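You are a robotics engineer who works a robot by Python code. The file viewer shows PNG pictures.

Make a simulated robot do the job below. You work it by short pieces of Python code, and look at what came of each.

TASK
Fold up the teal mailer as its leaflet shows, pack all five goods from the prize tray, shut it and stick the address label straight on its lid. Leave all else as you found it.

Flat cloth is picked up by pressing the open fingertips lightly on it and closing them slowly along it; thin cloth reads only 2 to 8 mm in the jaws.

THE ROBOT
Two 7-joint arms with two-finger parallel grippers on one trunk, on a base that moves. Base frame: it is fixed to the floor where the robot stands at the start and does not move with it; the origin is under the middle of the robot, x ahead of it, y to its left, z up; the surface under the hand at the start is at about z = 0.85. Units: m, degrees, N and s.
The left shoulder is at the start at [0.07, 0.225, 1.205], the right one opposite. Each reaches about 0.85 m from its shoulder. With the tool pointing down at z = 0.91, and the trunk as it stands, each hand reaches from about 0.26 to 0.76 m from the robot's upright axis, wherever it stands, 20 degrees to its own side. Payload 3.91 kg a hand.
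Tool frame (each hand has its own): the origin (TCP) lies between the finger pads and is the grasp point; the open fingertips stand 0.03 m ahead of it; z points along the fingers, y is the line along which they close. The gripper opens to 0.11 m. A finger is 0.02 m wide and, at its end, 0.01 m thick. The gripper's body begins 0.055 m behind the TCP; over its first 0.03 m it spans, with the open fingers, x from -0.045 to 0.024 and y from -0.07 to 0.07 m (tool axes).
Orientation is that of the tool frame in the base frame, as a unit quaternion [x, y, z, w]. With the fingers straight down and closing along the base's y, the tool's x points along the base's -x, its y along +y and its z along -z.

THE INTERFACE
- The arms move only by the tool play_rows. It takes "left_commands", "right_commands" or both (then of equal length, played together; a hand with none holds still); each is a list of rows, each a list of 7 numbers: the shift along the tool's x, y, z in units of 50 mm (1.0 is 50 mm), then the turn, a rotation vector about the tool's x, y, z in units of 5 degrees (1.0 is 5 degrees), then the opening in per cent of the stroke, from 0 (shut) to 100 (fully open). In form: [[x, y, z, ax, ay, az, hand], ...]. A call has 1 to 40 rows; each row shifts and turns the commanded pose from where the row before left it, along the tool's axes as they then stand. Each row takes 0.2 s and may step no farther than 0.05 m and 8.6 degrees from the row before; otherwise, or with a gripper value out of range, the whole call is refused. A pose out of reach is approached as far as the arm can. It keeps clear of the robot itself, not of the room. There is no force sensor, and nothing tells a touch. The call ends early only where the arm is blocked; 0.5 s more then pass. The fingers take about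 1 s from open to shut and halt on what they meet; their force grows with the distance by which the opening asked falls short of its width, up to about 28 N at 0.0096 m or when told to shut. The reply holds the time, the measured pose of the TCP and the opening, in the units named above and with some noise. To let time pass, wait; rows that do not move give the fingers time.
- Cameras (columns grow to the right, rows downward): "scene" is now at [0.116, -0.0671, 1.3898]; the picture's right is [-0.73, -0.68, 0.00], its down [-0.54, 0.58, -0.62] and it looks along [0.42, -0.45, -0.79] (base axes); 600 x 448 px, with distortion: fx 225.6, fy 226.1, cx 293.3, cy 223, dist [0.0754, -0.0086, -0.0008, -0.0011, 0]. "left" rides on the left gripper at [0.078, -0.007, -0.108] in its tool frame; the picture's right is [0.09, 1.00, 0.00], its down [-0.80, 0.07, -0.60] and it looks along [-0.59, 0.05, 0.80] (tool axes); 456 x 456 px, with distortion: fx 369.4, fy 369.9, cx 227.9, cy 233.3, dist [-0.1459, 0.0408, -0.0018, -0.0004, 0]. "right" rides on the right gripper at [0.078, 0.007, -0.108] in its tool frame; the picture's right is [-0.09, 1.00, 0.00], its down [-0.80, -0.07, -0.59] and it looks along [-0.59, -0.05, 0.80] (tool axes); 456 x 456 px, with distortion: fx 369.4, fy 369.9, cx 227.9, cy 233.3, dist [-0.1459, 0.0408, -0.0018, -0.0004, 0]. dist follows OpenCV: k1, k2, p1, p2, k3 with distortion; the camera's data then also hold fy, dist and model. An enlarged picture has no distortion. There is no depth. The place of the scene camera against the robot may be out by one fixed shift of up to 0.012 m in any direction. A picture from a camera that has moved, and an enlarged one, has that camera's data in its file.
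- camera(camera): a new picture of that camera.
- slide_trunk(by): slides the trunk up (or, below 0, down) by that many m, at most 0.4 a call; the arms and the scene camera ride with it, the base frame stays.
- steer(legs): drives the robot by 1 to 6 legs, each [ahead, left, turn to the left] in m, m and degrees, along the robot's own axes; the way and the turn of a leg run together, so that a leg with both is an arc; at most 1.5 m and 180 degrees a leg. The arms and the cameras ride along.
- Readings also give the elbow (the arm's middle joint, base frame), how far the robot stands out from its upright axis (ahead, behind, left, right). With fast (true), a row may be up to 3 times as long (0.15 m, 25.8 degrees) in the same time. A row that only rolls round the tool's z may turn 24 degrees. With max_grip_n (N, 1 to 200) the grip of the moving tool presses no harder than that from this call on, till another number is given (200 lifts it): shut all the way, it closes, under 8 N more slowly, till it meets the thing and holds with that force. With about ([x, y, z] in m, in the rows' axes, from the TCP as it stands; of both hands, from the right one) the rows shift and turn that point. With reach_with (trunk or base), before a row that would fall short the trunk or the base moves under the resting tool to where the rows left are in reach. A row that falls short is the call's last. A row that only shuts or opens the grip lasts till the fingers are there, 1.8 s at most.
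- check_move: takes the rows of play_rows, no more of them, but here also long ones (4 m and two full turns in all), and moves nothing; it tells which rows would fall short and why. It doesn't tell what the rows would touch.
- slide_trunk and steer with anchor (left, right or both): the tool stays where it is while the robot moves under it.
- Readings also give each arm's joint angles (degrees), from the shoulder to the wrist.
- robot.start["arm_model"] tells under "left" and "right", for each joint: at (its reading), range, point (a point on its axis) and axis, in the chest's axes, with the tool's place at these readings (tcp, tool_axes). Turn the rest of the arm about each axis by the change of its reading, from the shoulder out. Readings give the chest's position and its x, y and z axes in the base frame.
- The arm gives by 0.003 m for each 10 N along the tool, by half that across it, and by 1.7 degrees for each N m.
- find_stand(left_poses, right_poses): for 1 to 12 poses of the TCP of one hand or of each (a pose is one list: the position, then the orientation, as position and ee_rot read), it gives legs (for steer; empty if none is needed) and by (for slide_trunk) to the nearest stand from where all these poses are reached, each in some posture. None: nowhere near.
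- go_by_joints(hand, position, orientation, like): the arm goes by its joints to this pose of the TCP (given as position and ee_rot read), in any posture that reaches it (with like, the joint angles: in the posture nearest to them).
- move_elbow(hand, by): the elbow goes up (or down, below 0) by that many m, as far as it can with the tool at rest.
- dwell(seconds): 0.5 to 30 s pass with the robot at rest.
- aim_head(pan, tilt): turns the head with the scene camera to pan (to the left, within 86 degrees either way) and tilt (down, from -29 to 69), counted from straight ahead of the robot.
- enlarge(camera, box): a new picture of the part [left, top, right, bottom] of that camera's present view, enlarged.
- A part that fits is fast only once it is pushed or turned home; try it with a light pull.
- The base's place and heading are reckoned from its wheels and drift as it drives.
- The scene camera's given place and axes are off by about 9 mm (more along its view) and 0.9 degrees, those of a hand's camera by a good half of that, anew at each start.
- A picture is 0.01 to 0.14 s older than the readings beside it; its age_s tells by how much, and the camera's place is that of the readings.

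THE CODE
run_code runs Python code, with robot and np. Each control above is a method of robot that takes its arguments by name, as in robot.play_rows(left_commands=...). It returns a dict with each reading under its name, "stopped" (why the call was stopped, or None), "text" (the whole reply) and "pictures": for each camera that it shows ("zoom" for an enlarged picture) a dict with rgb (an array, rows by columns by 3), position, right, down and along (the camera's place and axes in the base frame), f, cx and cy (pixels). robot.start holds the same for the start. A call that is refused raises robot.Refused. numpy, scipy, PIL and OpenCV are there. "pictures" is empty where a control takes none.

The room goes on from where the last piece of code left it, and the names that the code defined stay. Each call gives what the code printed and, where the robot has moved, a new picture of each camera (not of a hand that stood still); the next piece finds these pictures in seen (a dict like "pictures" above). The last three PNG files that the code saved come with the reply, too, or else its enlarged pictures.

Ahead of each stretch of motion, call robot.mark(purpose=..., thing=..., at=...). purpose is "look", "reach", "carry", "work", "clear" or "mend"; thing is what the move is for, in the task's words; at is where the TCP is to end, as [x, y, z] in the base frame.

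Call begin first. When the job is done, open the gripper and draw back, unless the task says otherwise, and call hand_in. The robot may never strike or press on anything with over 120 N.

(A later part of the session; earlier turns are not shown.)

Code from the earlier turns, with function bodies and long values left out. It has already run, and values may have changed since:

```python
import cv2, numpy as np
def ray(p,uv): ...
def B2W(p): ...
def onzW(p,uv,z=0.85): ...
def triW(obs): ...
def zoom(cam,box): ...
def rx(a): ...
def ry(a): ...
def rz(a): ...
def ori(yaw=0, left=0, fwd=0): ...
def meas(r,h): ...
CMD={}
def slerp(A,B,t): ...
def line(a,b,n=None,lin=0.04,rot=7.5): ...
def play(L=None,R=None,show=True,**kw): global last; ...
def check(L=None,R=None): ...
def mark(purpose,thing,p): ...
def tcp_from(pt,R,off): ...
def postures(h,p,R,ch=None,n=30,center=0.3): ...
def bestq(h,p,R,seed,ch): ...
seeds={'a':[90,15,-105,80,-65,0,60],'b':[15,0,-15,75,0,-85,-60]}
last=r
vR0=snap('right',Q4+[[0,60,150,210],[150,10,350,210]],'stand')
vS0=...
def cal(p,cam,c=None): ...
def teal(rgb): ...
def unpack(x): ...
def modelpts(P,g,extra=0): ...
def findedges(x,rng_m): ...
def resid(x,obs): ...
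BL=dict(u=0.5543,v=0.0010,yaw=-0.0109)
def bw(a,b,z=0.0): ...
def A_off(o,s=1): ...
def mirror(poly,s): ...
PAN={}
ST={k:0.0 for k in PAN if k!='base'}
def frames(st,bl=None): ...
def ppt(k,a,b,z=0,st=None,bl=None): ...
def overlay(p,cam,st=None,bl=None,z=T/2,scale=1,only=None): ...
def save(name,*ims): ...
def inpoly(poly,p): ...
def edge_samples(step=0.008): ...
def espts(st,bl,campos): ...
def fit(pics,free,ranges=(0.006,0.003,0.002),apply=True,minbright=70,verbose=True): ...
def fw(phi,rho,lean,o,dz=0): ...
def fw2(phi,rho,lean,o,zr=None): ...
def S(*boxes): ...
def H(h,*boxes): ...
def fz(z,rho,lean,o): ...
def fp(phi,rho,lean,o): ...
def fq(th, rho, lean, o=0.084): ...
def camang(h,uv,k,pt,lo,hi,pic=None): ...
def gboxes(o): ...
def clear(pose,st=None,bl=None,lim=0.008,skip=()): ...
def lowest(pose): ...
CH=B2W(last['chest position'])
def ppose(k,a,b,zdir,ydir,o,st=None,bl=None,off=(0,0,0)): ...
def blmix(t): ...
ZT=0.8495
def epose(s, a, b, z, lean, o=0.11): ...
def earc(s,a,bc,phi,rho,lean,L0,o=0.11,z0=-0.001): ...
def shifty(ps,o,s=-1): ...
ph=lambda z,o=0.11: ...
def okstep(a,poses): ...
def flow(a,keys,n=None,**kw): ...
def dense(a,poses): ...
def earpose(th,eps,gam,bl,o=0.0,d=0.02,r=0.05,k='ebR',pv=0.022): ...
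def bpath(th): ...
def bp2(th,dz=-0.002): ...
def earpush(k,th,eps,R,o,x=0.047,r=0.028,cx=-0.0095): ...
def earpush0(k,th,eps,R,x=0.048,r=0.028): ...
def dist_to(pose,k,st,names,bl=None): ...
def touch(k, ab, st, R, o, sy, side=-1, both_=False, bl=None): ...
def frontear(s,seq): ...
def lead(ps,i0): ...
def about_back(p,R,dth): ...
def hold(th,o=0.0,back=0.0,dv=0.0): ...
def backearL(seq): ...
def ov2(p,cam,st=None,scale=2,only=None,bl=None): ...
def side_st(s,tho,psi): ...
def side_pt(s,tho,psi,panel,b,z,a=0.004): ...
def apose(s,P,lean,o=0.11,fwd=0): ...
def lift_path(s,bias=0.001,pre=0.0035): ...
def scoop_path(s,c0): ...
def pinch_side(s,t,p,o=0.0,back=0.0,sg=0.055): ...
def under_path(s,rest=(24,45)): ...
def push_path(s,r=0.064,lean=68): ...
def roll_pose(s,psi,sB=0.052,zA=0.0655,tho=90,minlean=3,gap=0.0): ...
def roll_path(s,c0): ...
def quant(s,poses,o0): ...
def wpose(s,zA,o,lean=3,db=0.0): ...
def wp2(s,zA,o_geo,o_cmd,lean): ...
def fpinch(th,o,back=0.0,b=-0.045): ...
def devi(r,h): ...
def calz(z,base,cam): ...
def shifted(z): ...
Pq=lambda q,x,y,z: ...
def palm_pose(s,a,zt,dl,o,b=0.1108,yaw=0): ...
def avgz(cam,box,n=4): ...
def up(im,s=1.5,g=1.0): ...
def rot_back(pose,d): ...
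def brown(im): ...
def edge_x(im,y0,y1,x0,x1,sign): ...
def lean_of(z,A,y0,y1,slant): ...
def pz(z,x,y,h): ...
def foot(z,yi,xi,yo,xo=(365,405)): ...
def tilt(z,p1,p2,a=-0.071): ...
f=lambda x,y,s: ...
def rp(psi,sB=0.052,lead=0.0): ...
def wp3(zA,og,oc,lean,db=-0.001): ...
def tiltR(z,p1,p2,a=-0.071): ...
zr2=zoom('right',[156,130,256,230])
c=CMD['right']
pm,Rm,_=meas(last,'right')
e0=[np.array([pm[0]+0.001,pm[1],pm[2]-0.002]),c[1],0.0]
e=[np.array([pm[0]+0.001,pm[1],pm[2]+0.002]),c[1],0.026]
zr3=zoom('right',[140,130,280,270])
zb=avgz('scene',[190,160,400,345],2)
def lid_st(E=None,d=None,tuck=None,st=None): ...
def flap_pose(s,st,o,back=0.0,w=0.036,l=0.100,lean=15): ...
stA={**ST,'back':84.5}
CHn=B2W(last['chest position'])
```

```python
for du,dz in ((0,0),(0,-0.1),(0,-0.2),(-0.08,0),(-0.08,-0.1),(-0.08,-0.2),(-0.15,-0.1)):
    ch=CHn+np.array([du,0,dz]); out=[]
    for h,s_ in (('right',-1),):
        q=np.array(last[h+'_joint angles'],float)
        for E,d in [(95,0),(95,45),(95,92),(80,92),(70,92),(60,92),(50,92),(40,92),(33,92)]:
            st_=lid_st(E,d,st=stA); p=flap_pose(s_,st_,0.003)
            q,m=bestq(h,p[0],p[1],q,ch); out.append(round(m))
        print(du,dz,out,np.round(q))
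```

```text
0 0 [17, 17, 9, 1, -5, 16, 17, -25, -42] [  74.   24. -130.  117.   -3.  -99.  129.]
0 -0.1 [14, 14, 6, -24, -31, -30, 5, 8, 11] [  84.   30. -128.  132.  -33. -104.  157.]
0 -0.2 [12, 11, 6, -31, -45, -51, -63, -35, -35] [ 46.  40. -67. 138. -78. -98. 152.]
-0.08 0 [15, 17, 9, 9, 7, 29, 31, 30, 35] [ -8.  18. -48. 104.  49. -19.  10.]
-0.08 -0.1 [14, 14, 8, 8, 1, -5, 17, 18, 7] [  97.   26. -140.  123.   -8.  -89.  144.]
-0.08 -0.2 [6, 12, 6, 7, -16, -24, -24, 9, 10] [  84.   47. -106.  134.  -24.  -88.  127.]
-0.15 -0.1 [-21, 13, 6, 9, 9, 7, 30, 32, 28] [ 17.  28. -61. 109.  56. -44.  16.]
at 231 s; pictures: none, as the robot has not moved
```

```python
def flapseq(s_,lean=15,Es=(85,75,65,55,48,42,36)):
    h='left' if s_>0 else 'right'; c=CMD[h]
    out=[[c[0]-c[1][:,2]*0.09,c[1],0.026],flap_pose(s_,lid_st(95,45,st=stA),0.03,0.06,lean=lean),flap_pose(s_,lid_st(95,0,st=stA),0.03,0.05,lean=lean),flap_pose(s_,lid_st(95,0,st=stA),0.03,lean=lean)]
    out+=[flap_pose(s_,lid_st(95,d,st=stA),0.0,lean=lean) for d in (23,46,69,92)]
    out+=[flap_pose(s_,lid_st(E,92,st=stA),0.0,lean=lean) for E in Es]
    out+=[flap_pose(s_,lid_st(Es[-1],92,st=stA),0.02,0.04,lean=lean)]
    return out
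ck=check(flapseq(1),flapseq(-1))
```

```text
right hand would fall short: row 11 (row 11: joint 5, 7 at its end (1 is at the shoulder); short by 0.025 m and 10.0 degrees; another posture of the arm reaches the last pose; with reach_with the robot looks for a place from which the rows are in reach)
at 231 s; pictures: scene
```

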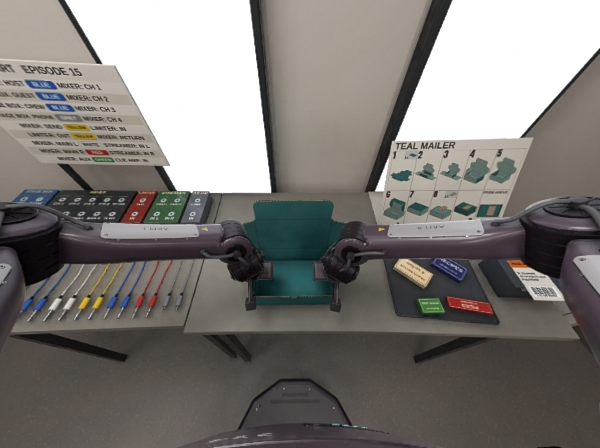

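```python
import io,contextlib
def qcheck(L,R):
    with contextlib.redirect_stdout(io.StringIO()): r=check(L,R)
    return r['text']
def off(seq,du,dz,dv=0): return [seq[0]]+[[p[0]-np.array([du,dv,dz]),p[1],p[2]] for p in seq[1:]]
for du,dz,le in ((0,0,10),(0,0,20),(0,0.04,15),(0,0.08,15),(0,0.08,10),(-0.05,0,15),(-0.05,0.05,15),(-0.10,0,15)):
    t=qcheck(off(flapseq(1,le),du,dz),off(flapseq(-1,le),du,dz)); print(du,dz,le,t[:150])
```

```text
0 0 10 right hand would fall short: row 11 (row 11: joint 5, 7 at its end (1 is at the shoulder); short by 0.012 m and 5.0 degrees; another posture of the ar
0 0 20 left hand would fall short: row 15 (row 15: joint 3, 7 at its end (1 is at the shoulder); short by 0.006 m and 2.0 degrees; another posture of the arm
0 0.04 15 left hand would fall short: row 15, 16 (row 15: joint 3, 7 at its end (1 is at the shoulder); short by 0.013 m and 5.0 degrees; another posture of the
0 0.08 15 left hand would fall short: row 14, 15, 16 (row 14: joint 3, 7 at its end (1 is at the shoulder); short by 0.014 m and 6.0 degrees; another posture of
0 0.08 10 left hand would fall short: row 14, 15, 16 (row 14: joint 3, 7 at its end (1 is at the shoulder); short by 0.007 m and 3.0 degrees; another posture of
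-0.05 0 15 left hand would fall short: row 15 (row 15: joint 3, 7 at its end (1 is at the shoulder); short by 0.004 m and 2.0 degrees; another posture of the arm
-0.05 0.05 15 left hand would fall short: row 14 (row 14: joint 3 at its end (1 is at the shoulder); short by 0.012 m and 5.0 degrees; another posture of the arm re
-0.1 0 15 every row is in reach
at 231 s; pictures: scene
```

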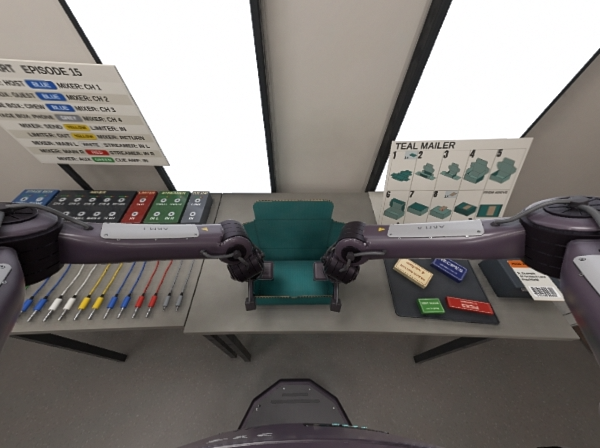

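```python
zl=avgz('scene',[470,235,590,325],3)
save('c2.png',up(zl['rgb'],1.5,1.2))
save('c3.png',up(vR0['z'][4]['rgb'],1.5),up(vS0['z'][5]['rgb'],1.5))
```

```text
at 231 s; pictures: c2.png, c3.png
```

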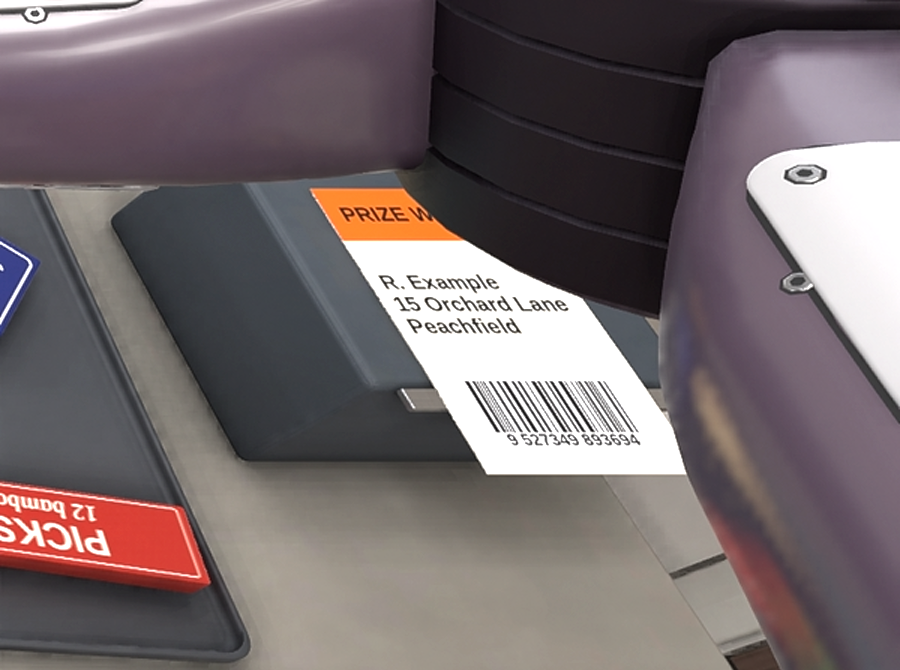

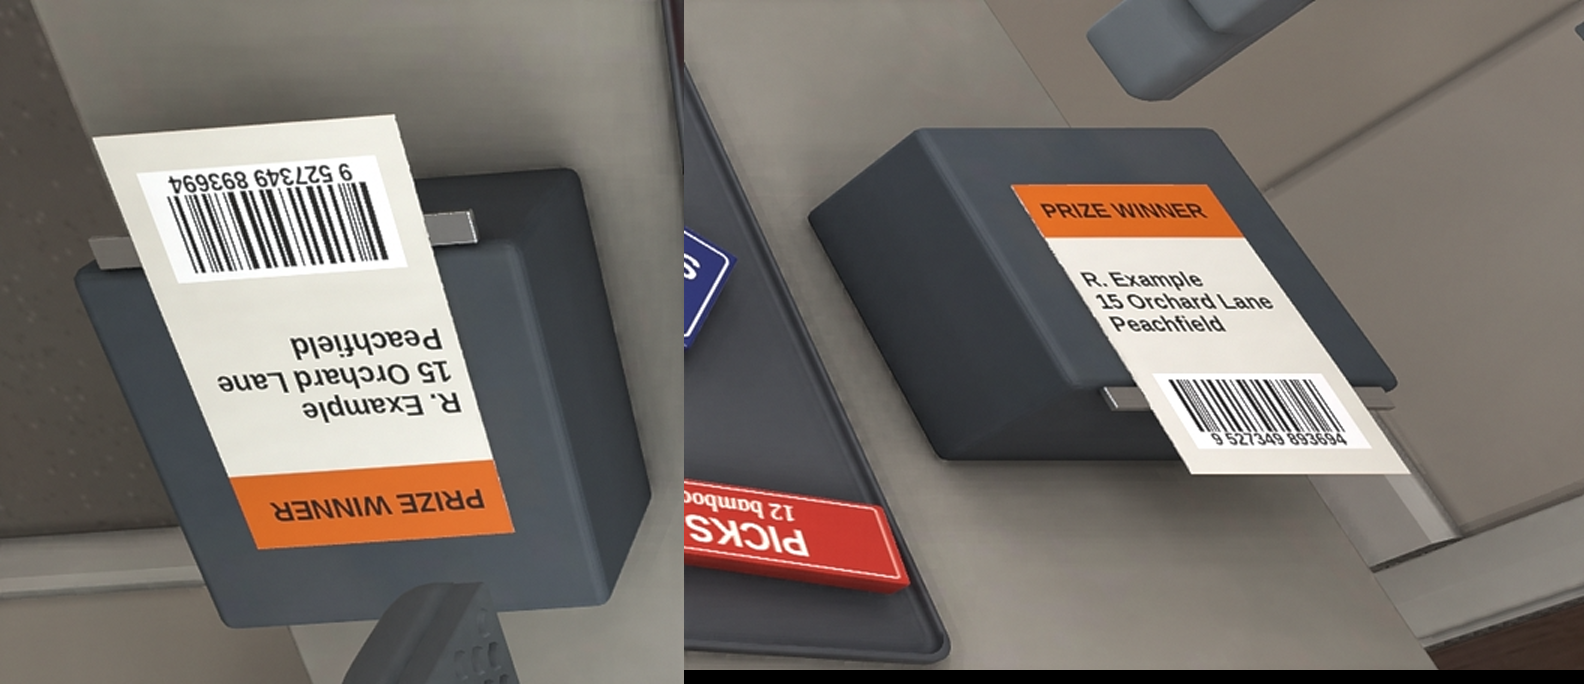

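```python
qR=cal(vR0['z'][4],'right'); qS=cal(vS0['z'][5],'scene'); qN=cal(zl,'scene')
print('cams',B2W(qR['position']),B2W(qS['position']),B2W(qN['position']))
P_={'near left':((395,114),(1191,474)),'near right':((93,137),(1410,474)),'far left':((515,532),(1011,184)),'far right':((258,549),(1207,184)),
 'bar left front':((470,210),(1113,404)),'disp front-left top':((514,243),(1072,386)),'disp front-left bottom':((577,168),(940,460)),'disp back-left top':((606,604),(917,129))}
LB={}
for k,(p1,p2) in P_.items():
    X,e=triW([(qR,f(*p1,1.5)),(qS,f(p2[0]-684,p2[1],1.5))]); LB[k]=X; print(k,X,'h %.4f'%(X[2]-ZT),e)
print(np.linalg.norm(LB['near left']-LB['near right']),np.linalg.norm(LB['near left']-LB['far left']))
for k,p in (('near left',(486,474)),('far left',(310,189))): print(k,onzW(qN,f(*p,1.5),LB[k][2]))
```

```text
cams [ 0.3759 -0.4643  1.3146] [0.233  0.0053 1.5295] [0.2299 0.0062 1.5358]
near left [ 0.4505 -0.6167  0.9236] h 0.0741 [0.0006 0.0006]
near right [ 0.4494 -0.6921  0.9244] h 0.0749 [0.0005 0.0005]
far left [ 0.5642 -0.6179  0.9247] h 0.0752 [0.0009 0.0009]
far right [ 0.5633 -0.6937  0.9249] h 0.0754 [0.0008 0.0008]
bar left front [ 0.4752 -0.6049  0.9237] h 0.0742 [0.0014 0.0014]
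disp front-left top [ 0.4842 -0.5972  0.9206] h 0.0711 [0.0006 0.0006]
disp front-left bottom [ 0.4832 -0.5961  0.8513] h 0.0018 [0.0006 0.0006]
disp back-left top [ 0.5918 -0.5987  0.9208] h 0.0713 [0.0007 0.0007]
0.0754020529665019 0.11376091685197949
near left [[ 0.4518 -0.616   0.9236]]
far left [[ 0.5651 -0.6174  0.9247]]
at 231 s; pictures: none, as the robot has not moved
```

```python
def flapseq(s_,lean=15,Es=(85,75,65,55,48,42,36),dd=92):
    h='left' if s_>0 else 'right'; c=CMD[h]
    out=[[c[0]-c[1][:,2]*0.09,c[1],0.026],flap_pose(s_,lid_st(95,45,st=stA),0.03,0.06,lean=lean),flap_pose(s_,lid_st(95,0,st=stA),0.03,0.05,lean=lean),flap_pose(s_,lid_st(95,0,st=stA),0.03,lean=lean)]
    out+=[flap_pose(s_,lid_st(95,d,st=stA),0.0,lean=lean) for d in (23,46,69,dd)]
    out+=[flap_pose(s_,lid_st(E,dd,st=stA),0.0,lean=lean) for E in Es]
    out+=[flap_pose(s_,lid_st(Es[-1],dd,st=stA),0.02,0.04,lean=lean)]
    return out
for du in (-0.08,-0.10,-0.12,-0.14):
    for dz,le,dd in ((0,15,92),(0,15,97),(0,20,94),(0.04,15,94)):
        t=qcheck(off(flapseq(1,le,dd=dd),du,dz),off(flapseq(-1,le,dd=dd),du,dz)); print(du,dz,le,dd,t[:130])
```

```text
-0.08 0 15 92 left hand would fall short: row 15 (row 15: joint 3, 7 at its end (1 is at the shoulder); short by 0.008 m and 3.0 degrees; anothe
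-0.08 0 15 97 every row is in reach
-0.08 0 20 94 left hand would fall short: row 15, 16 (row 15: joint 3, 7 at its end (1 is at the shoulder); short by 0.012 m and 5.0 degrees; an
-0.08 0.04 15 94 every row is in reach
-0.1 0 15 92 every row is in reach
-0.1 0 15 97 every row is in reach
-0.1 0 20 94 left hand would fall short: row 15, 16 (row 15: joint 3, 7 at its end (1 is at the shoulder); short by 0.015 m and 6.0 degrees; an
-0.1 0.04 15 94 every row is in reach
-0.12 0 15 92 every row is in reach
-0.12 0 15 97 every row is in reach
-0.12 0 20 94 every row is in reach
-0.12 0.04 15 94 every row is in reach
-0.14 0 15 92 left hand would fall short: row 3, 4, 5 (row 3: joint 3 at its end (1 is at the shoulder); short by 0.011 m and 11.0 degrees; anot
-0.14 0 15 97 left hand would fall short: row 3, 4, 5 (row 3: joint 3 at its end (1 is at the shoulder); short by 0.011 m and 11.0 degrees; anot
-0.14 0 20 94 left hand would fall short: row 3, 4 (row 3: joint 3 at its end (1 is at the shoulder); short by 0.007 m and 6.0 degrees; another 
-0.14 0.04 15 94 left hand would fall short: row 3, 4, 5 (row 3: joint 3 at its end (1 is at the shoulder); short by 0.011 m and 10.0 degrees; anot
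at 231 s; pictures: scene
```

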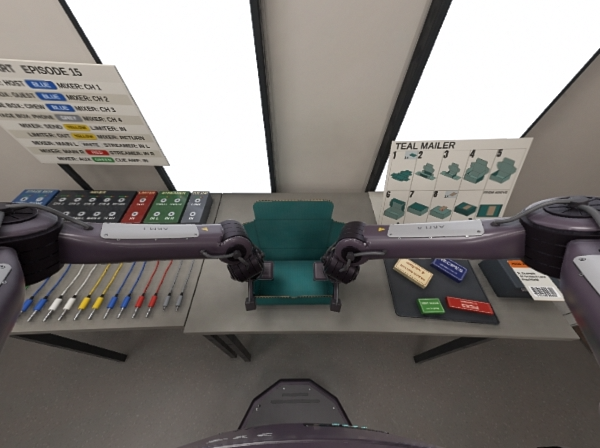

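```python
BL0=dict(BL); BLf={**BL,'u':BL['u']+0.113,'yaw':0.0}
def tuck_pose(st,o,back=0.0,sg=0.036,ov=0.026,lean=0,bl=None):
    Rp,t=frames(st,bl)['tuck']; la=np.radians(lean)
    z=Rp@np.array([np.sin(la),np.cos(la),0]); x=Rp@np.array([-np.cos(la),np.sin(la),0]); R=np.array([x,np.cross(z,x),z]).T
    tip=Rp@np.array([0.2935+sg,-0.0993+ov,0])+t
    return [tip-z*(0.03+back),R,o]
q=np.array([65,55,-105,85,-15,50,40.])
for E,tt in [(40,0),(42,25),(45,50),(42,75),(35,100),(18,98)]:
    st_=lid_st(E,88,tt,st=stA); p=tuck_pose(st_,0.003,bl=BLf,lean=10)
    q,m=bestq('right',p[0],p[1],q,CHn); print(E,tt,np.round(p[0],3),np.round(q),'m %.0f'%m,clear(p,st_,BLf,skip=[('tip','tuck'),('fin','tuck')],lim=0.012))
def label_R(pitch,yaw=0): return rz(yaw)@ori(90,fwd=-(90-pitch))
print('label grasp'); 
for pit in (0,10,20):
    R_=label_R(pit); p=tcp_from([0.467,-0.655,ZT+0.075],R_,[0,0,0.03]); print('pitch',pit); postures('right',p,R_,CHn,n=16)
print('label place')
for pit in (10,20):
    R_=label_R(pit); p=tcp_from([BLf['u']-0.037,-0.016,ZT+0.10],R_,[0,0,0.03]); print('pitch',pit); postures('right',p,R_,CHn,n=16)
```

```text
40 0 [ 0.591 -0.098  1.039] [ 54.  41. -87.  64.  -5.  77.   1.] m 38 
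42 25 [ 0.589 -0.098  1.032] [ 56.  41. -88.  64. -16.  76. -31.] m 39 
45 50 [ 0.593 -0.098  1.026] [ 58.  39. -88.  62. -27.  74. -61.] m 41 fin+/dR 10
42 75 [ 0.592 -0.098  1.007] [ 58.  40. -90.  62. -28.  70. -90.] m 45 tip+/dR 10, fin+/dR -2
35 100 [ 0.594 -0.098  0.982] [  59.   41.  -97.   65.  -10.   64. -109.] m 50 tip+/dR 4, fin+/dR -9, tip-/dR 12, fin-/dR 8
18 98 [ 0.583 -0.098  0.942] [  57.   39. -105.   63.    6.   62. -116.] m 42 tip+/efR 11, tip+/stR 7, tip+/siR 7, tip+/dR 5, fin+/efR -0, fin+/soR -1, fin+/stR -2, fin+/siR -2, fin+/dR -9, tip-/front 4, tip-/efR 12, tip-/stR 8, tip-/siR 8, fin-/front 2, fin-/efR 4, fin-/soR 2, fin-/stR 1, fin-/siR 1, fin-/dR 9
label grasp
pitch 0
   right [-21.  48.  -5.  44.  38.  55. -13.] margin 42 elbow [ 0.09 -0.45  1.15]
   right [-18.  39.  33.  44. -38.  55. -77.] margin 42 elbow [ 0.09 -0.42  1.13]
pitch 10
   right [-25.  62. -29.  51.  53.  34.   4.] margin 31 elbow [ 0.1  -0.49  1.21]
pitch 20
   right [-26.  37.  46.  63. -47.  24. -73.] margin 37 elbow [ 0.06 -0.42  1.14]
   right [-12.  78. -64.  59.  59.  15.  15.] margin 25 elbow [ 0.14 -0.52  1.27]
   right [ 50.  28. 118.  61.  54. -97. 102.] margin 18 elbow [ 0.34 -0.38  1.18]
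   right [160. 102. 127.  60.  56.  18.  12.] margin 10 elbow [ 0.13 -0.52  1.27]
label place
pitch 10
   right [  76.   -1. -136.   89.  -47.  -93.   94.] margin 11 elbow [ 0.43 -0.21  1.27]
pitch 20
   right [  3.   9. -58.  93.  55. -24. -83.] margin 29 elbow [ 0.17 -0.26  1.05]
   right [  80.    6. -133.   96.  -34.  -84.   76.] margin 14 elbow [ 0.44 -0.24  1.29]
at 231 s; pictures: none, as the robot has not moved
```

```python
cR=CMD['right']; cL=CMD['left']
pmL,RmL,_=meas(last,'left')
upR=[cR[0]-cR[1][:,2]*0.092,cR[1],0.026]
Rg=ori(48); hovR=[np.array([0.559,-0.375,ZT+0.105]),Rg,0.08]
pr=flow(cR,[upR,[np.array([0.515,-0.20,ZT+0.145]),ori(15,fwd=-10),0.05],hovR])
for ps in pr: print(np.round(ps[0],3),round(ps[2],3),clear(ps,lim=0.006))
l0=[pmL+np.array([0,0,0.0003]),rx(-0.7)@cL[1],0.0]
dyaw=-np.degrees(BL['yaw'])
l1=[l0[0]+np.array([0.11,0,0]),rz(dyaw)@l0[1],0.0]
pl=line(cL,l0,n=2)+[l0]*2+flow(l0,[l1],n=len(pr)-4 if len(pr)>9 else 6,ease=0.8)
print(len(pl),len(pr))
ck=check(pl,pr)
if 'short' not in ck['text']:
    mark('carry','teal mailer',l1[0])
    r=play(L=pl,R=pr)
    BL['u']+=0.11; BL['yaw']=0.0
    zb=avgz('scene',[200,130,400,320],2)
    fit([('scene',zb)],['u','v','yaw','back'],ranges=(0.008,0.004,0.002),minbright=45)
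    save('c2.png',overlay(zb,'scene',scale=1.5))
    zr=H('right')[0][1]; save('c3.png',up(zr['rgb'],2))
```

```text
[ 0.523 -0.109  0.92 ] 0.026 
[ 0.511 -0.109  0.952] 0.026 
[ 0.506 -0.109  0.974] 0.026 
[ 0.507 -0.129  0.986] 0.032 
[ 0.512 -0.175  0.993] 0.044 
[ 0.517 -0.216  0.994] 0.053 
[ 0.524 -0.253  0.991] 0.061 
[ 0.533 -0.288  0.985] 0.067 
[ 0.542 -0.321  0.976] 0.073 
[ 0.551 -0.351  0.966] 0.077 
[ 0.559 -0.375  0.954] 0.08 
11 11
every row is in reach
left p [0.649  0.1152 0.8911] d_mm [0.4 0.2 1.7] drot [-0.2 -0.1  0.2] open 0.0089 q [77.0, 23.7, -108.7, 75.2, -52.6, -20.3, 139.8]
right p [ 0.5593 -0.3749  0.9541] d_mm [ 0.3  0.1 -0.4] drot [-0.1  0.2 -0.2] open 0.0799 q [91.5, 59.4, -115.7, 87.8, -65.6, 1.5, 70.9]
t 233.9 stopped None chest [ 0.0815 -0.0038  1.3423]
n [68] rms mm 0.51 {'u': (0.6492, 0.0007), 'v': (0.002, 0.0002), 'yaw': (0.0007, 0.0025), 'back': (90.3329, 0.1519)}
at 234 s; pictures: scene, right, left, c2.png, c3.png
```

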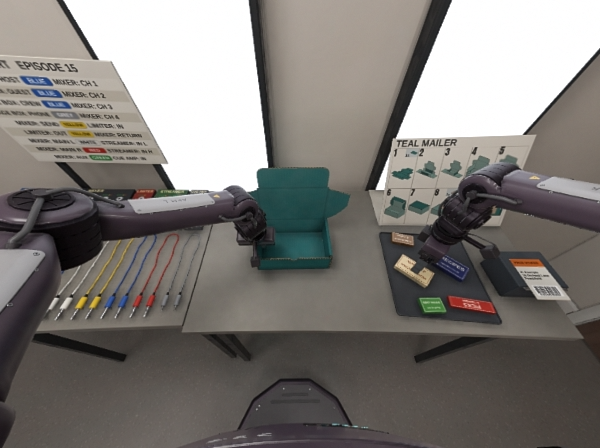

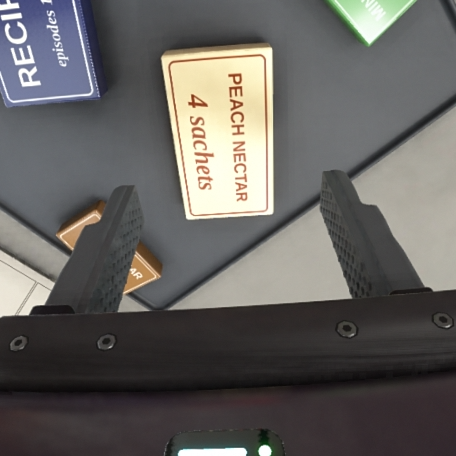

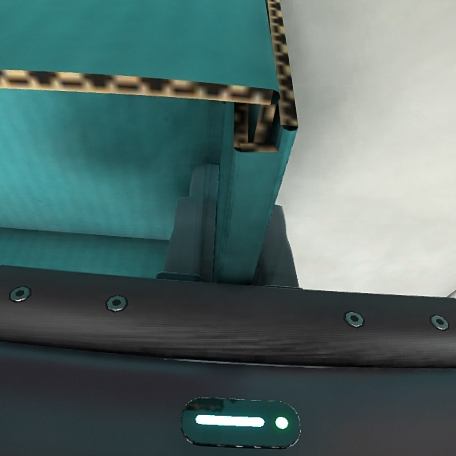

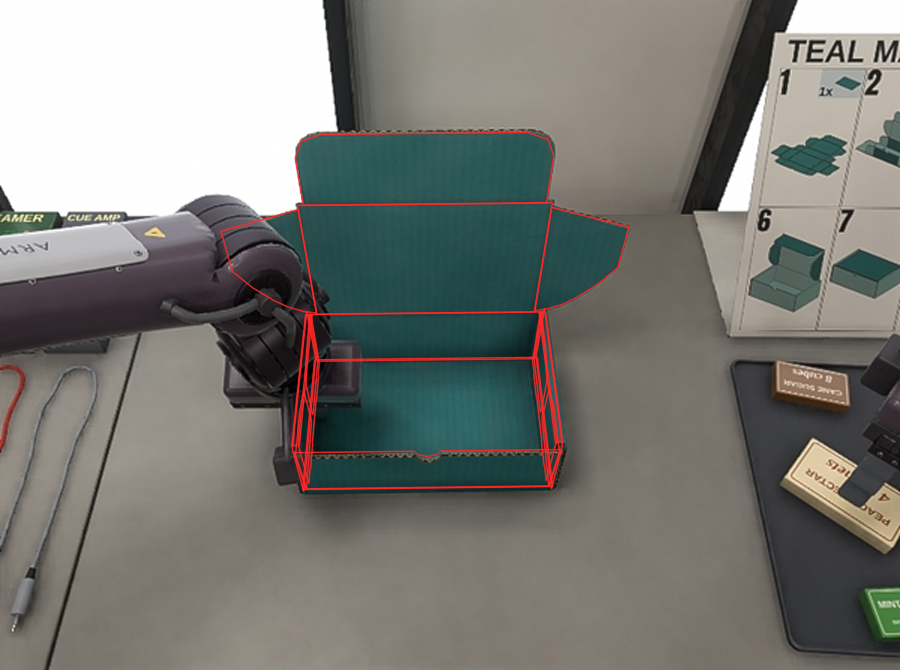

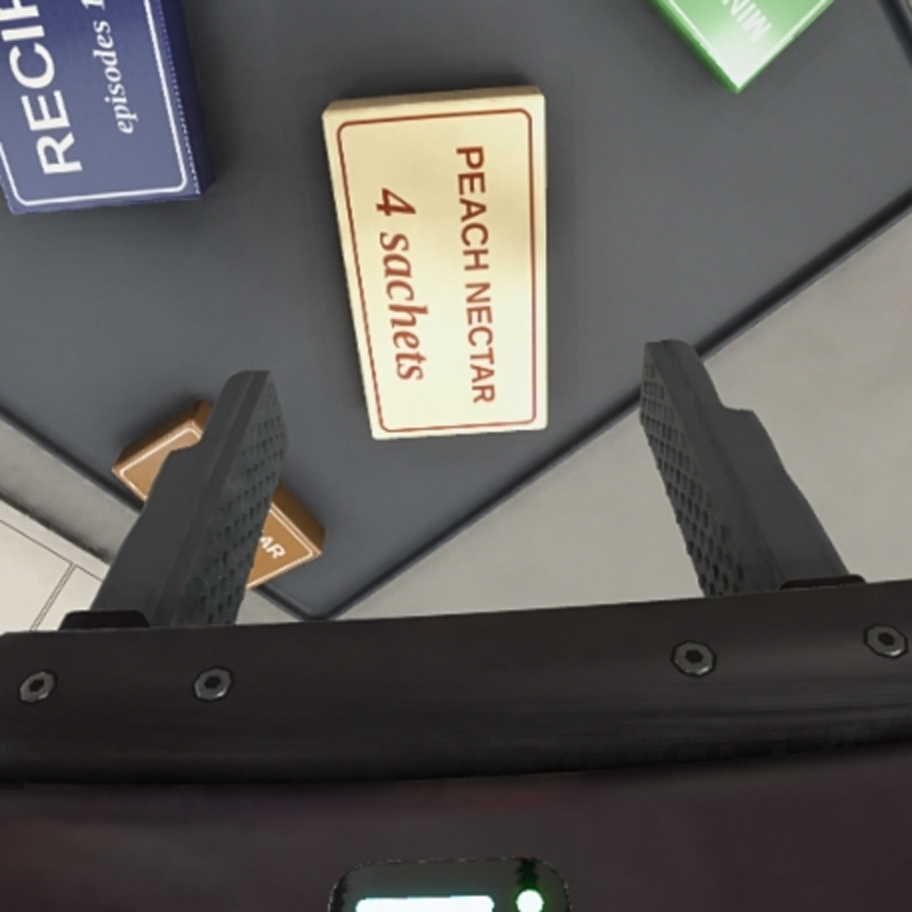

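```python
zg=avgz('scene',[380,225,510,322],4)
save('c2.png',up(zg['rgb'],2.5,1.15))
zr=H('right')[0][1]; GV=[('right',zr),('scene',zg)]
```

```text
at 234 s; pictures: c2.png
```

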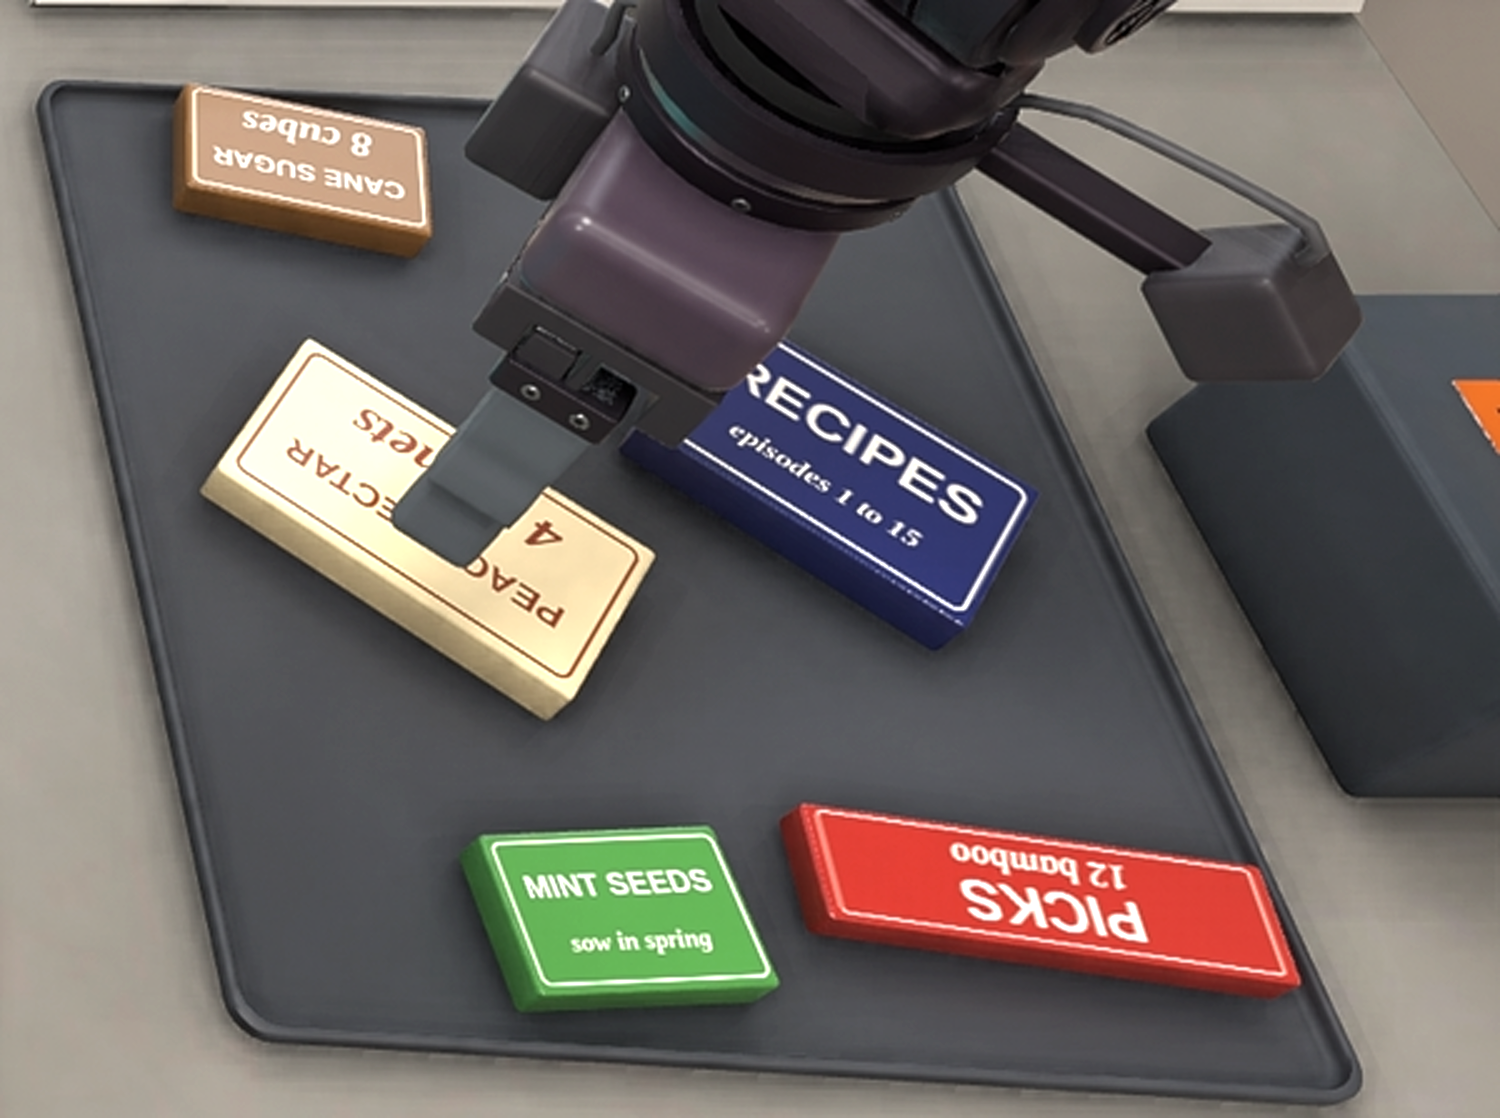

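```python
qg=cal(zg,'scene'); qr=cal(zr,'right')
for nm,p1,p2 in (('peach a',(548,431),(220,466)),('peach b',(372,440),(308,337)),('peach c',(321,110),(658,553)),('peach d',(546,97),(573,699)),('mint',(737,92),(714,825))):
    X,e=triW([(qr,f(*p1,2)),(qg,f(*p2,2.5))]); print(nm,X,'h %.4f'%(X[2]-ZT),e)
ZF=ZT+0.0068
def height(pb,pt):
    B_=onzW(qg,f(*pb,2.5),ZF)[0]; o=B2W(qg['position']); d=B2W(qg['position']+ray(qg,f(*pt,2.5))[0])-o
    t=np.dot((B_-o)[:2],d[:2])/np.dot(d[:2],d[:2]); return (o+t*d)[2]-ZF
GD={}
def good(nm,top,pb,pt):
    h=np.mean([height(b,t) for b,t in zip(pb,pt)]); C=np.array([onzW(qg,f(*p,2.5),ZF+h)[0] for p in top])
    if len(C)==3: C=np.vstack([C,C[0]+C[2]-C[1]])
    e1=(C[1]-C[0]+C[2]-C[3])/2; e2=(C[3]-C[0]+C[2]-C[1])/2
    if np.linalg.norm(e1)<np.linalg.norm(e2): e1,e2=e2,e1
    yaw=np.degrees(np.arctan2(e1[1],e1[0]))%180
    GD[nm]=dict(c=C.mean(0),L=np.linalg.norm(e1),W=np.linalg.norm(e2),h=h,yaw=yaw); print(nm,{k:np.round(v,4) for k,v in GD[nm].items()})
good('peach',[(220,466),(308,337),(658,553),(573,699)],[(200,492),(548,722)],[(220,466),(573,699)])
good('recipes',[(655,428),(964,627),(1042,490)],[(935,653)],[(964,627)])
good('sugar',[(187,82),(428,121),(433,236),(187,193)],[(172,213),(415,258)],[(187,193),(433,236)])
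good('mint',[(481,833),(714,825),(781,986),(533,995)],[(460,853),(515,1012)],[(481,833),(533,995)])
good('picks',[(801,802),(1255,864),(1303,985),(834,918)],[(779,822),(808,936),(1279,1000)],[(801,802),(834,918),(1303,985)])
print('tray rim corners',[onzW(qg,f(*p,2.5),ZT+0.01)[0] for p in ((50,88),(245,1025),(1350,1090))])
```

```text
peach a [ 0.574  -0.3221  0.8694] h 0.0199 [0.0003 0.0003]
peach b [ 0.6153 -0.3597  0.8676] h 0.0181 [0.0004 0.0004]
peach c [ 0.5474 -0.4325  0.8685] h 0.0190 [0.0006 0.0006]
peach d [ 0.507  -0.3943  0.8686] h 0.0191 [0.001 0.001]
mint [ 0.4681 -0.3833  0.9136] h 0.0641 [0.0132 0.0132]
peach {'c': array([ 0.5589, -0.3755,  0.8714]), 'L': np.float64(0.0991), 'W': np.float64(0.0547), 'h': np.float64(0.0151), 'yaw': np.float64(47.0641)}
recipes {'c': array([ 0.5728, -0.4933,  0.8712]), 'L': np.float64(0.0832), 'W': np.float64(0.0555), 'h': np.float64(0.0149), 'yaw': np.float64(44.5181)}
sugar {'c': array([ 0.6761, -0.3781,  0.8682]), 'L': np.float64(0.0698), 'W': np.float64(0.0422), 'h': np.float64(0.0119), 'yaw': np.float64(77.062)}
mint {'c': array([ 0.4521, -0.3881,  0.8686]), 'L': np.float64(0.0599), 'W': np.float64(0.0397), 'h': np.float64(0.0123), 'yaw': np.float64(91.313)}
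picks {'c': array([ 0.4553, -0.4939,  0.8677]), 'L': np.float64(0.1078), 'W': np.float64(0.0296), 'h': np.float64(0.0114), 'yaw': np.float64(80.7932)}
tray rim corners [array([ 0.7085, -0.3115,  0.8595]), array([ 0.428 , -0.29  ,  0.8595]), array([ 0.4098, -0.55  ,  0.8595])]
at 234 s; pictures: none, as the robot has not moved
```

```python
BL.update(u=0.643,v=0.003,yaw=0.0); stA={**ST,'back':84.5,'lid':0.4}
cL=CMD['left']
d0=[cL[0]+np.array([0,0,-0.004]),cL[1],0.0]; d1=[d0[0]+np.array([0,0,0.002]),cL[1],0.026]
hovL=flap_pose(1,lid_st(95,0,st=stA),0.036,0.062)
k=[[d1[0]-d1[1][:,2]*0.092,d1[1],0.026],[bw(0.01,0.15,0.21),ori(-40,left=8,fwd=-8),0.03],[bw(0.05,0.165,0.275),ori(-72,left=13,fwd=0),0.034],hovL]
pl=[d0,d0,d1,d1]+flow(d1,k,rot=8.2)
for ps in pl[4:]: print(np.round(ps[0],3),clear(ps,stA,lim=0.008),'|',clear(ps,ST,lim=0.008))
TIPZ=0.0085
def gpose(nm,o,z=TIPZ,dc=(0,0)):
    g=GD[nm]; R_=ori(g['yaw']); return [np.array([g['c'][0]+dc[0],g['c'][1]+dc[1],ZT+z+0.03]),R_,o]
GD['peach']['c'][:2]=[0.5605,-0.3768]; GD['peach']['yaw']=46.7
g=gpose('peach',0.075)
pr=flow(CMD['right'],[g],n=4,ease=0.6)+[[g[0],g[1],0.0]]*5
ck=check(pl,pr)
if 'short' not in ck['text']:
    mark('reach','PEACH NECTAR (good from the prize tray)',g[0])
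    r=play(L=pl,R=pr)
    zb=avgz('scene',[200,130,400,320],2); ST.update(back=86)
    fit([('scene',zb)],['u','v','yaw','back'],ranges=(0.012,0.008,0.004,0.002),minbright=45)
    save('c2.png',overlay(zb,'scene',scale=1.5))
```

```text
[0.638 0.114 0.914] tip+/soL 8, fin+/soL 7, fin+/stL 7 | tip+/soL 8, fin+/soL 7, fin+/stL 7
[0.627 0.114 0.942] tip+/soL 7, tip+/stL 7 | tip+/soL 7, tip+/stL 7
[0.621 0.114 0.969]  | 
[0.621 0.115 0.989]  | 
[0.625 0.12  1.006]  | 
[0.631 0.129 1.021]  | 
[0.639 0.139 1.035]  | 
[0.647 0.149 1.049]  | 
[0.656 0.155 1.065]  | 
[0.664 0.16  1.086]  | 
[0.673 0.164 1.106]  | 
[0.683 0.167 1.12 ]  | 
[0.694 0.168 1.124]  | 
[0.709 0.168 1.124]  | 
[0.725 0.168 1.121]  | 
[0.74  0.167 1.116]  | 
every row is in reach
left p [0.7419 0.165  1.1154] d_mm [ 1.6 -2.  -0.4] drot [0.3 0.  0.1] open 0.0359 q [101.4, 3.3, -140.2, 28.5, -68.2, 63.8, 32.5]
right p [ 0.5615 -0.3774  0.8877] d_mm [ 1.  -0.6 -0.3] drot [-0.1 -0.1  0.2] open 0.0552 q [82.1, 55.1, -116.2, 80.1, -56.8, 0.7, 69.6]
t 239.1 stopped None chest [ 0.0822 -0.0038  1.3443]
n [95] rms mm 0.53 {'u': (0.6479, 0.0003), 'v': (0.0015, 0.0002), 'yaw': (0.0105, 0.0011), 'back': (90.1745, 0.0837)}
at 239 s; pictures: scene, right, left, c2.png
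```

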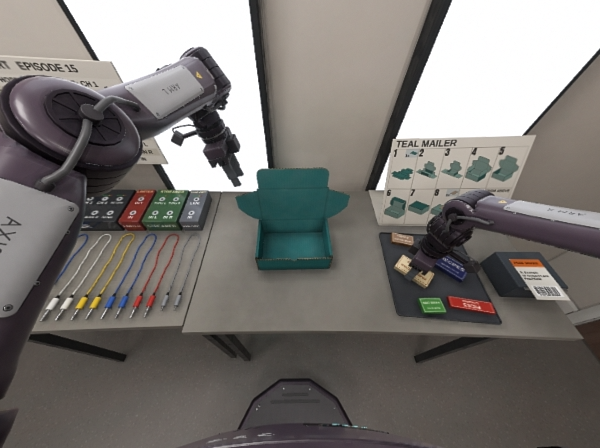

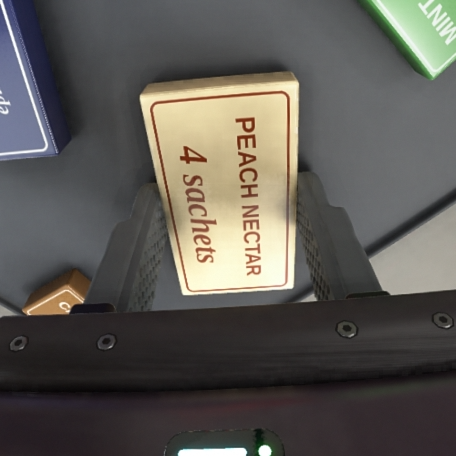

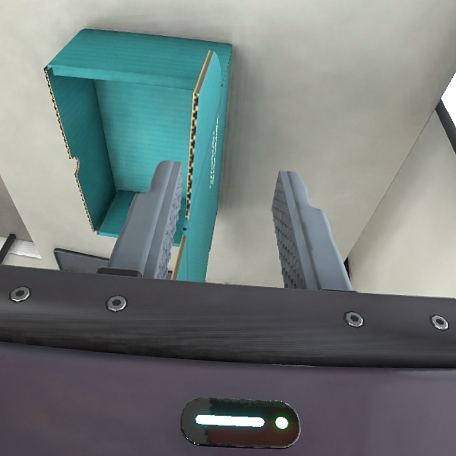

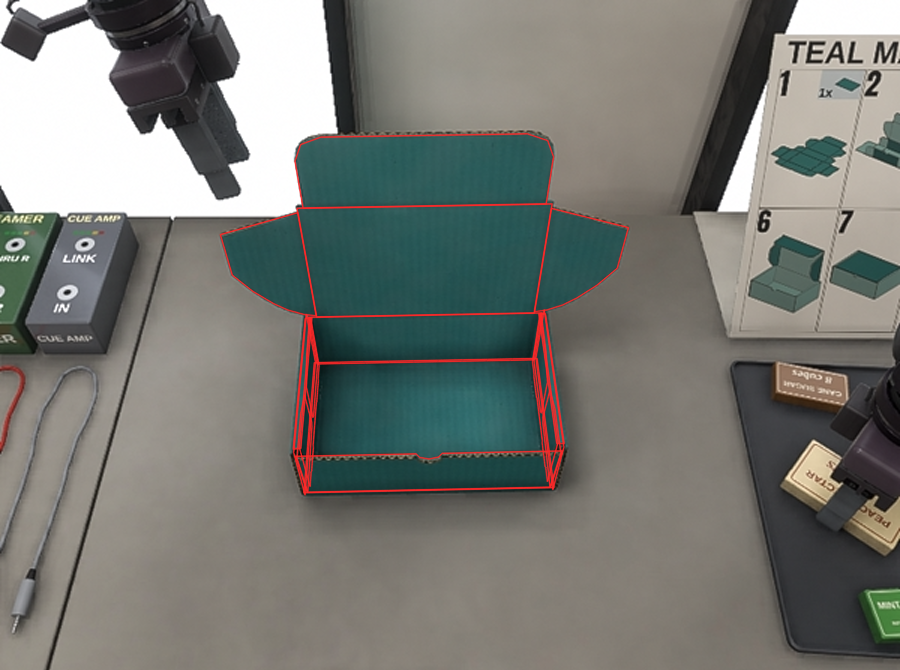

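```python
pl_=H('left')[0]; zl1=H('left',[30,10,260,240])[0]
BL['u']=0.643; ST['back']=89
zs2=avgz('scene',[245,205,345,280],3)
fit([('scene',zb),('scene',zs2),pl_,zl1],['u','v','yaw','back','lid','front'],ranges=(0.006,0.003,0.002),minbright=45)
save('c2.png',ov2(zs2,'scene',scale=1.5,only=['front','base','soL','soR','back'])); save('c3.png',ov2(zl1[1],'left',scale=2,only=['front','soL','lid','dL','back']))
```

```text
n [97, 26, 49, 36] rms mm 0.48 {'u': (0.648, 0.0002), 'v': (0.0014, 0.0001), 'yaw': (0.0104, 0.0007), 'back': (90.5316, 0.1757), 'lid': (-0.1423, 0.2312), 'front': (86.1299, 0.151)}
at 239 s; pictures: c2.png, c3.png
```

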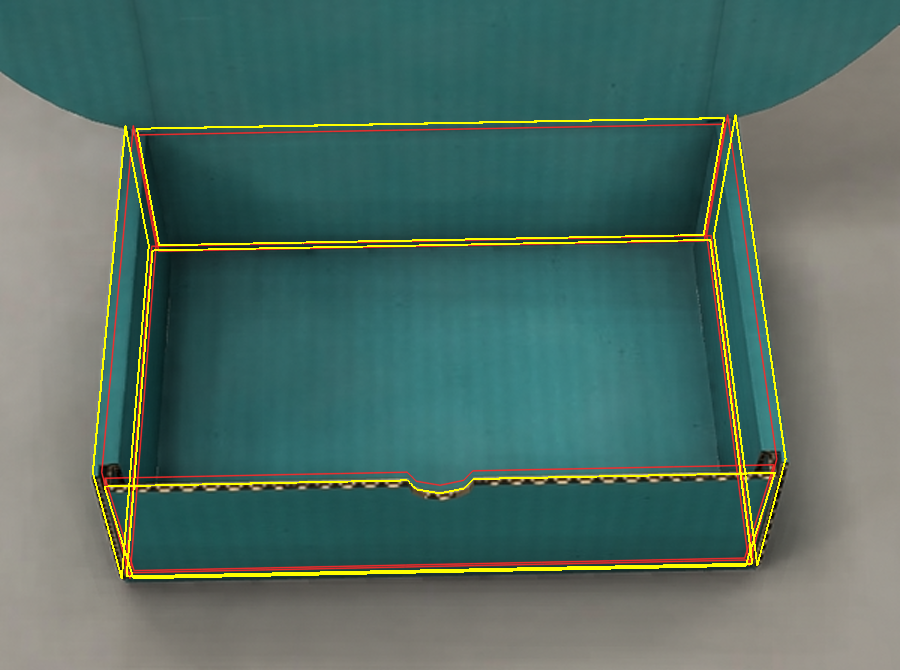

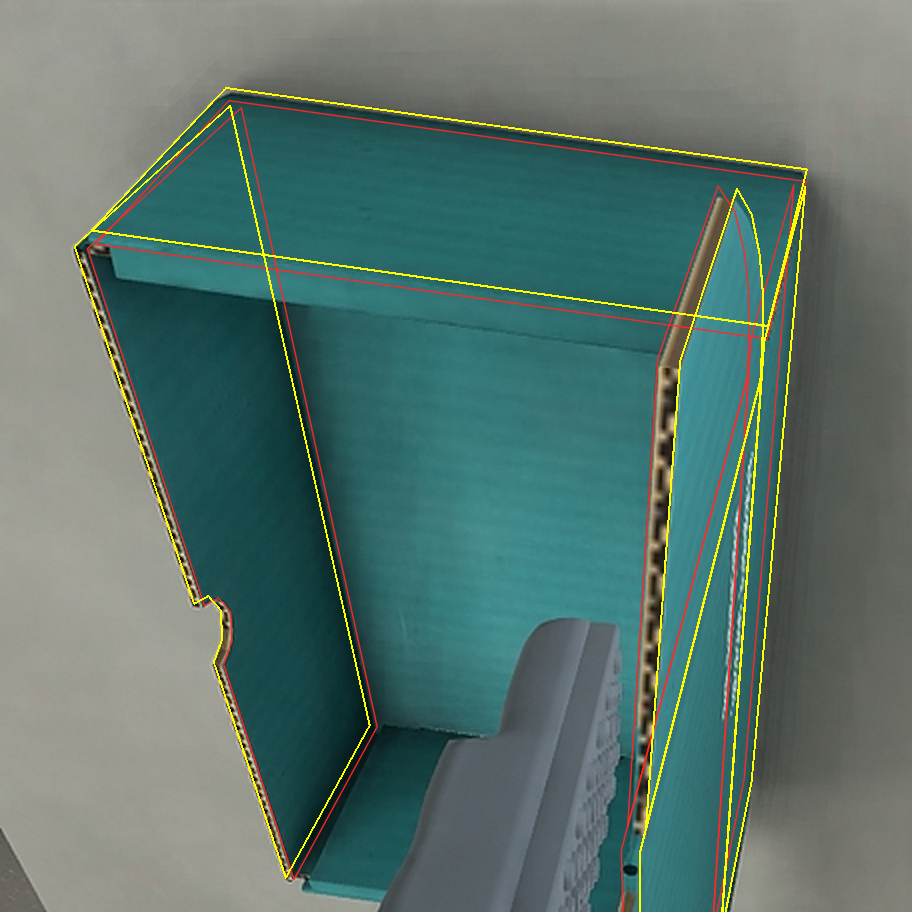

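```python
BL['u']=0.647; YW=np.degrees(BL['yaw'])
for nm in ('recipes','sugar','mint','picks'): GD[nm]['c'][:2]+=[0.0015,-0.0012]
def place_path(c,a,b,ztip,o=0.0,yaw=90):
    Rp=ori(YW+yaw); P=bw(a,b,ztip+0.03); hi=ZT+0.108+0.03
    k=[[c[0]+np.array([0,0.002,0.035]),slerp(c[1],Rp,0.04),o],
       [np.array([min((c[0][0]+P[0])/2,P[0]-0.012),-0.235,hi]),slerp(c[1],Rp,0.6),o],
       [np.array([P[0]-0.002,P[1]-0.022,hi]),Rp,o],[np.array([P[0],P[1],hi-0.035]),Rp,o],[P,Rp,o]]
    return flow(c,k,lin=0.042,rot=8.0,ease=0.5)
def fetch_path(c,g,o_rel):
    hi=ZT+0.10+0.03; c1=[c[0].copy(),c[1],o_rel]
    k=[[np.array([c[0][0],c[0][1],hi-0.035]),c[1],o_rel],[np.array([c[0][0]-0.003,c[0][1]-0.022,hi]),c[1],o_rel],
       [np.array([min((c[0][0]+g[0][0])/2,c[0][0]-0.012),-0.25,hi-0.004]),slerp(c[1],g[1],0.5),g[2]],
       [g[0]+np.array([0,0.004,0.04]),g[1],g[2]],g]
    return [c1]+flow(c1,k,lin=0.042,rot=8.0,ease=0.5)
def showclear(P,lim=0.006):
    for ps in P:
        t=clear(ps,lim=lim)
        if t: print('  ',np.round(ps[0],3),t)
c=CMD['right']
p1=place_path(c,-0.008,0.038,0.006)
g=gpose('recipes',0.076)
p2=fetch_path(p1[-1],g,0.068)
showclear([[x[0],x[1],0.055] for x in p1]); showclear(p2); print(len(p1),len(p2))
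ck=check(None,p1+p2)
if 'short' not in ck['text']:
    mark('carry','PEACH NECTAR (good from the prize tray)',p1[-1][0]); r=play(R=p1)
    zc=avgz('scene',[245,205,345,280],1); zr=H('right')[0][1]
    save('c2.png',up(zc['rgb']),up(zr['rgb']))
```

```text
[0.639 0.039 0.886] tip+/base 3, tip-/base 3
   [0.639 0.039 0.886] tip+/base 3, tip-/base 3
16 21
every row is in reach
left p [0.7423 0.1685 1.1162] d_mm [2.  1.5 0.4] drot [ 0.1 -0.   0.1] open 0.0359 q [101.3, 3.5, -139.6, 28.6, -68.4, 63.1, 32.4]
right p [0.6438 0.0457 0.8858] d_mm [5.2 6.4 0.3] drot [0.2 0.  0. ] open 0.0560 q [77.3, -20.3, -134.5, 27.5, -57.4, 27.4, 60.4]
t 243.3 stopped None chest [0.0825 0.0006 1.3464]
at 243 s; pictures: scene, right, c2.png
```

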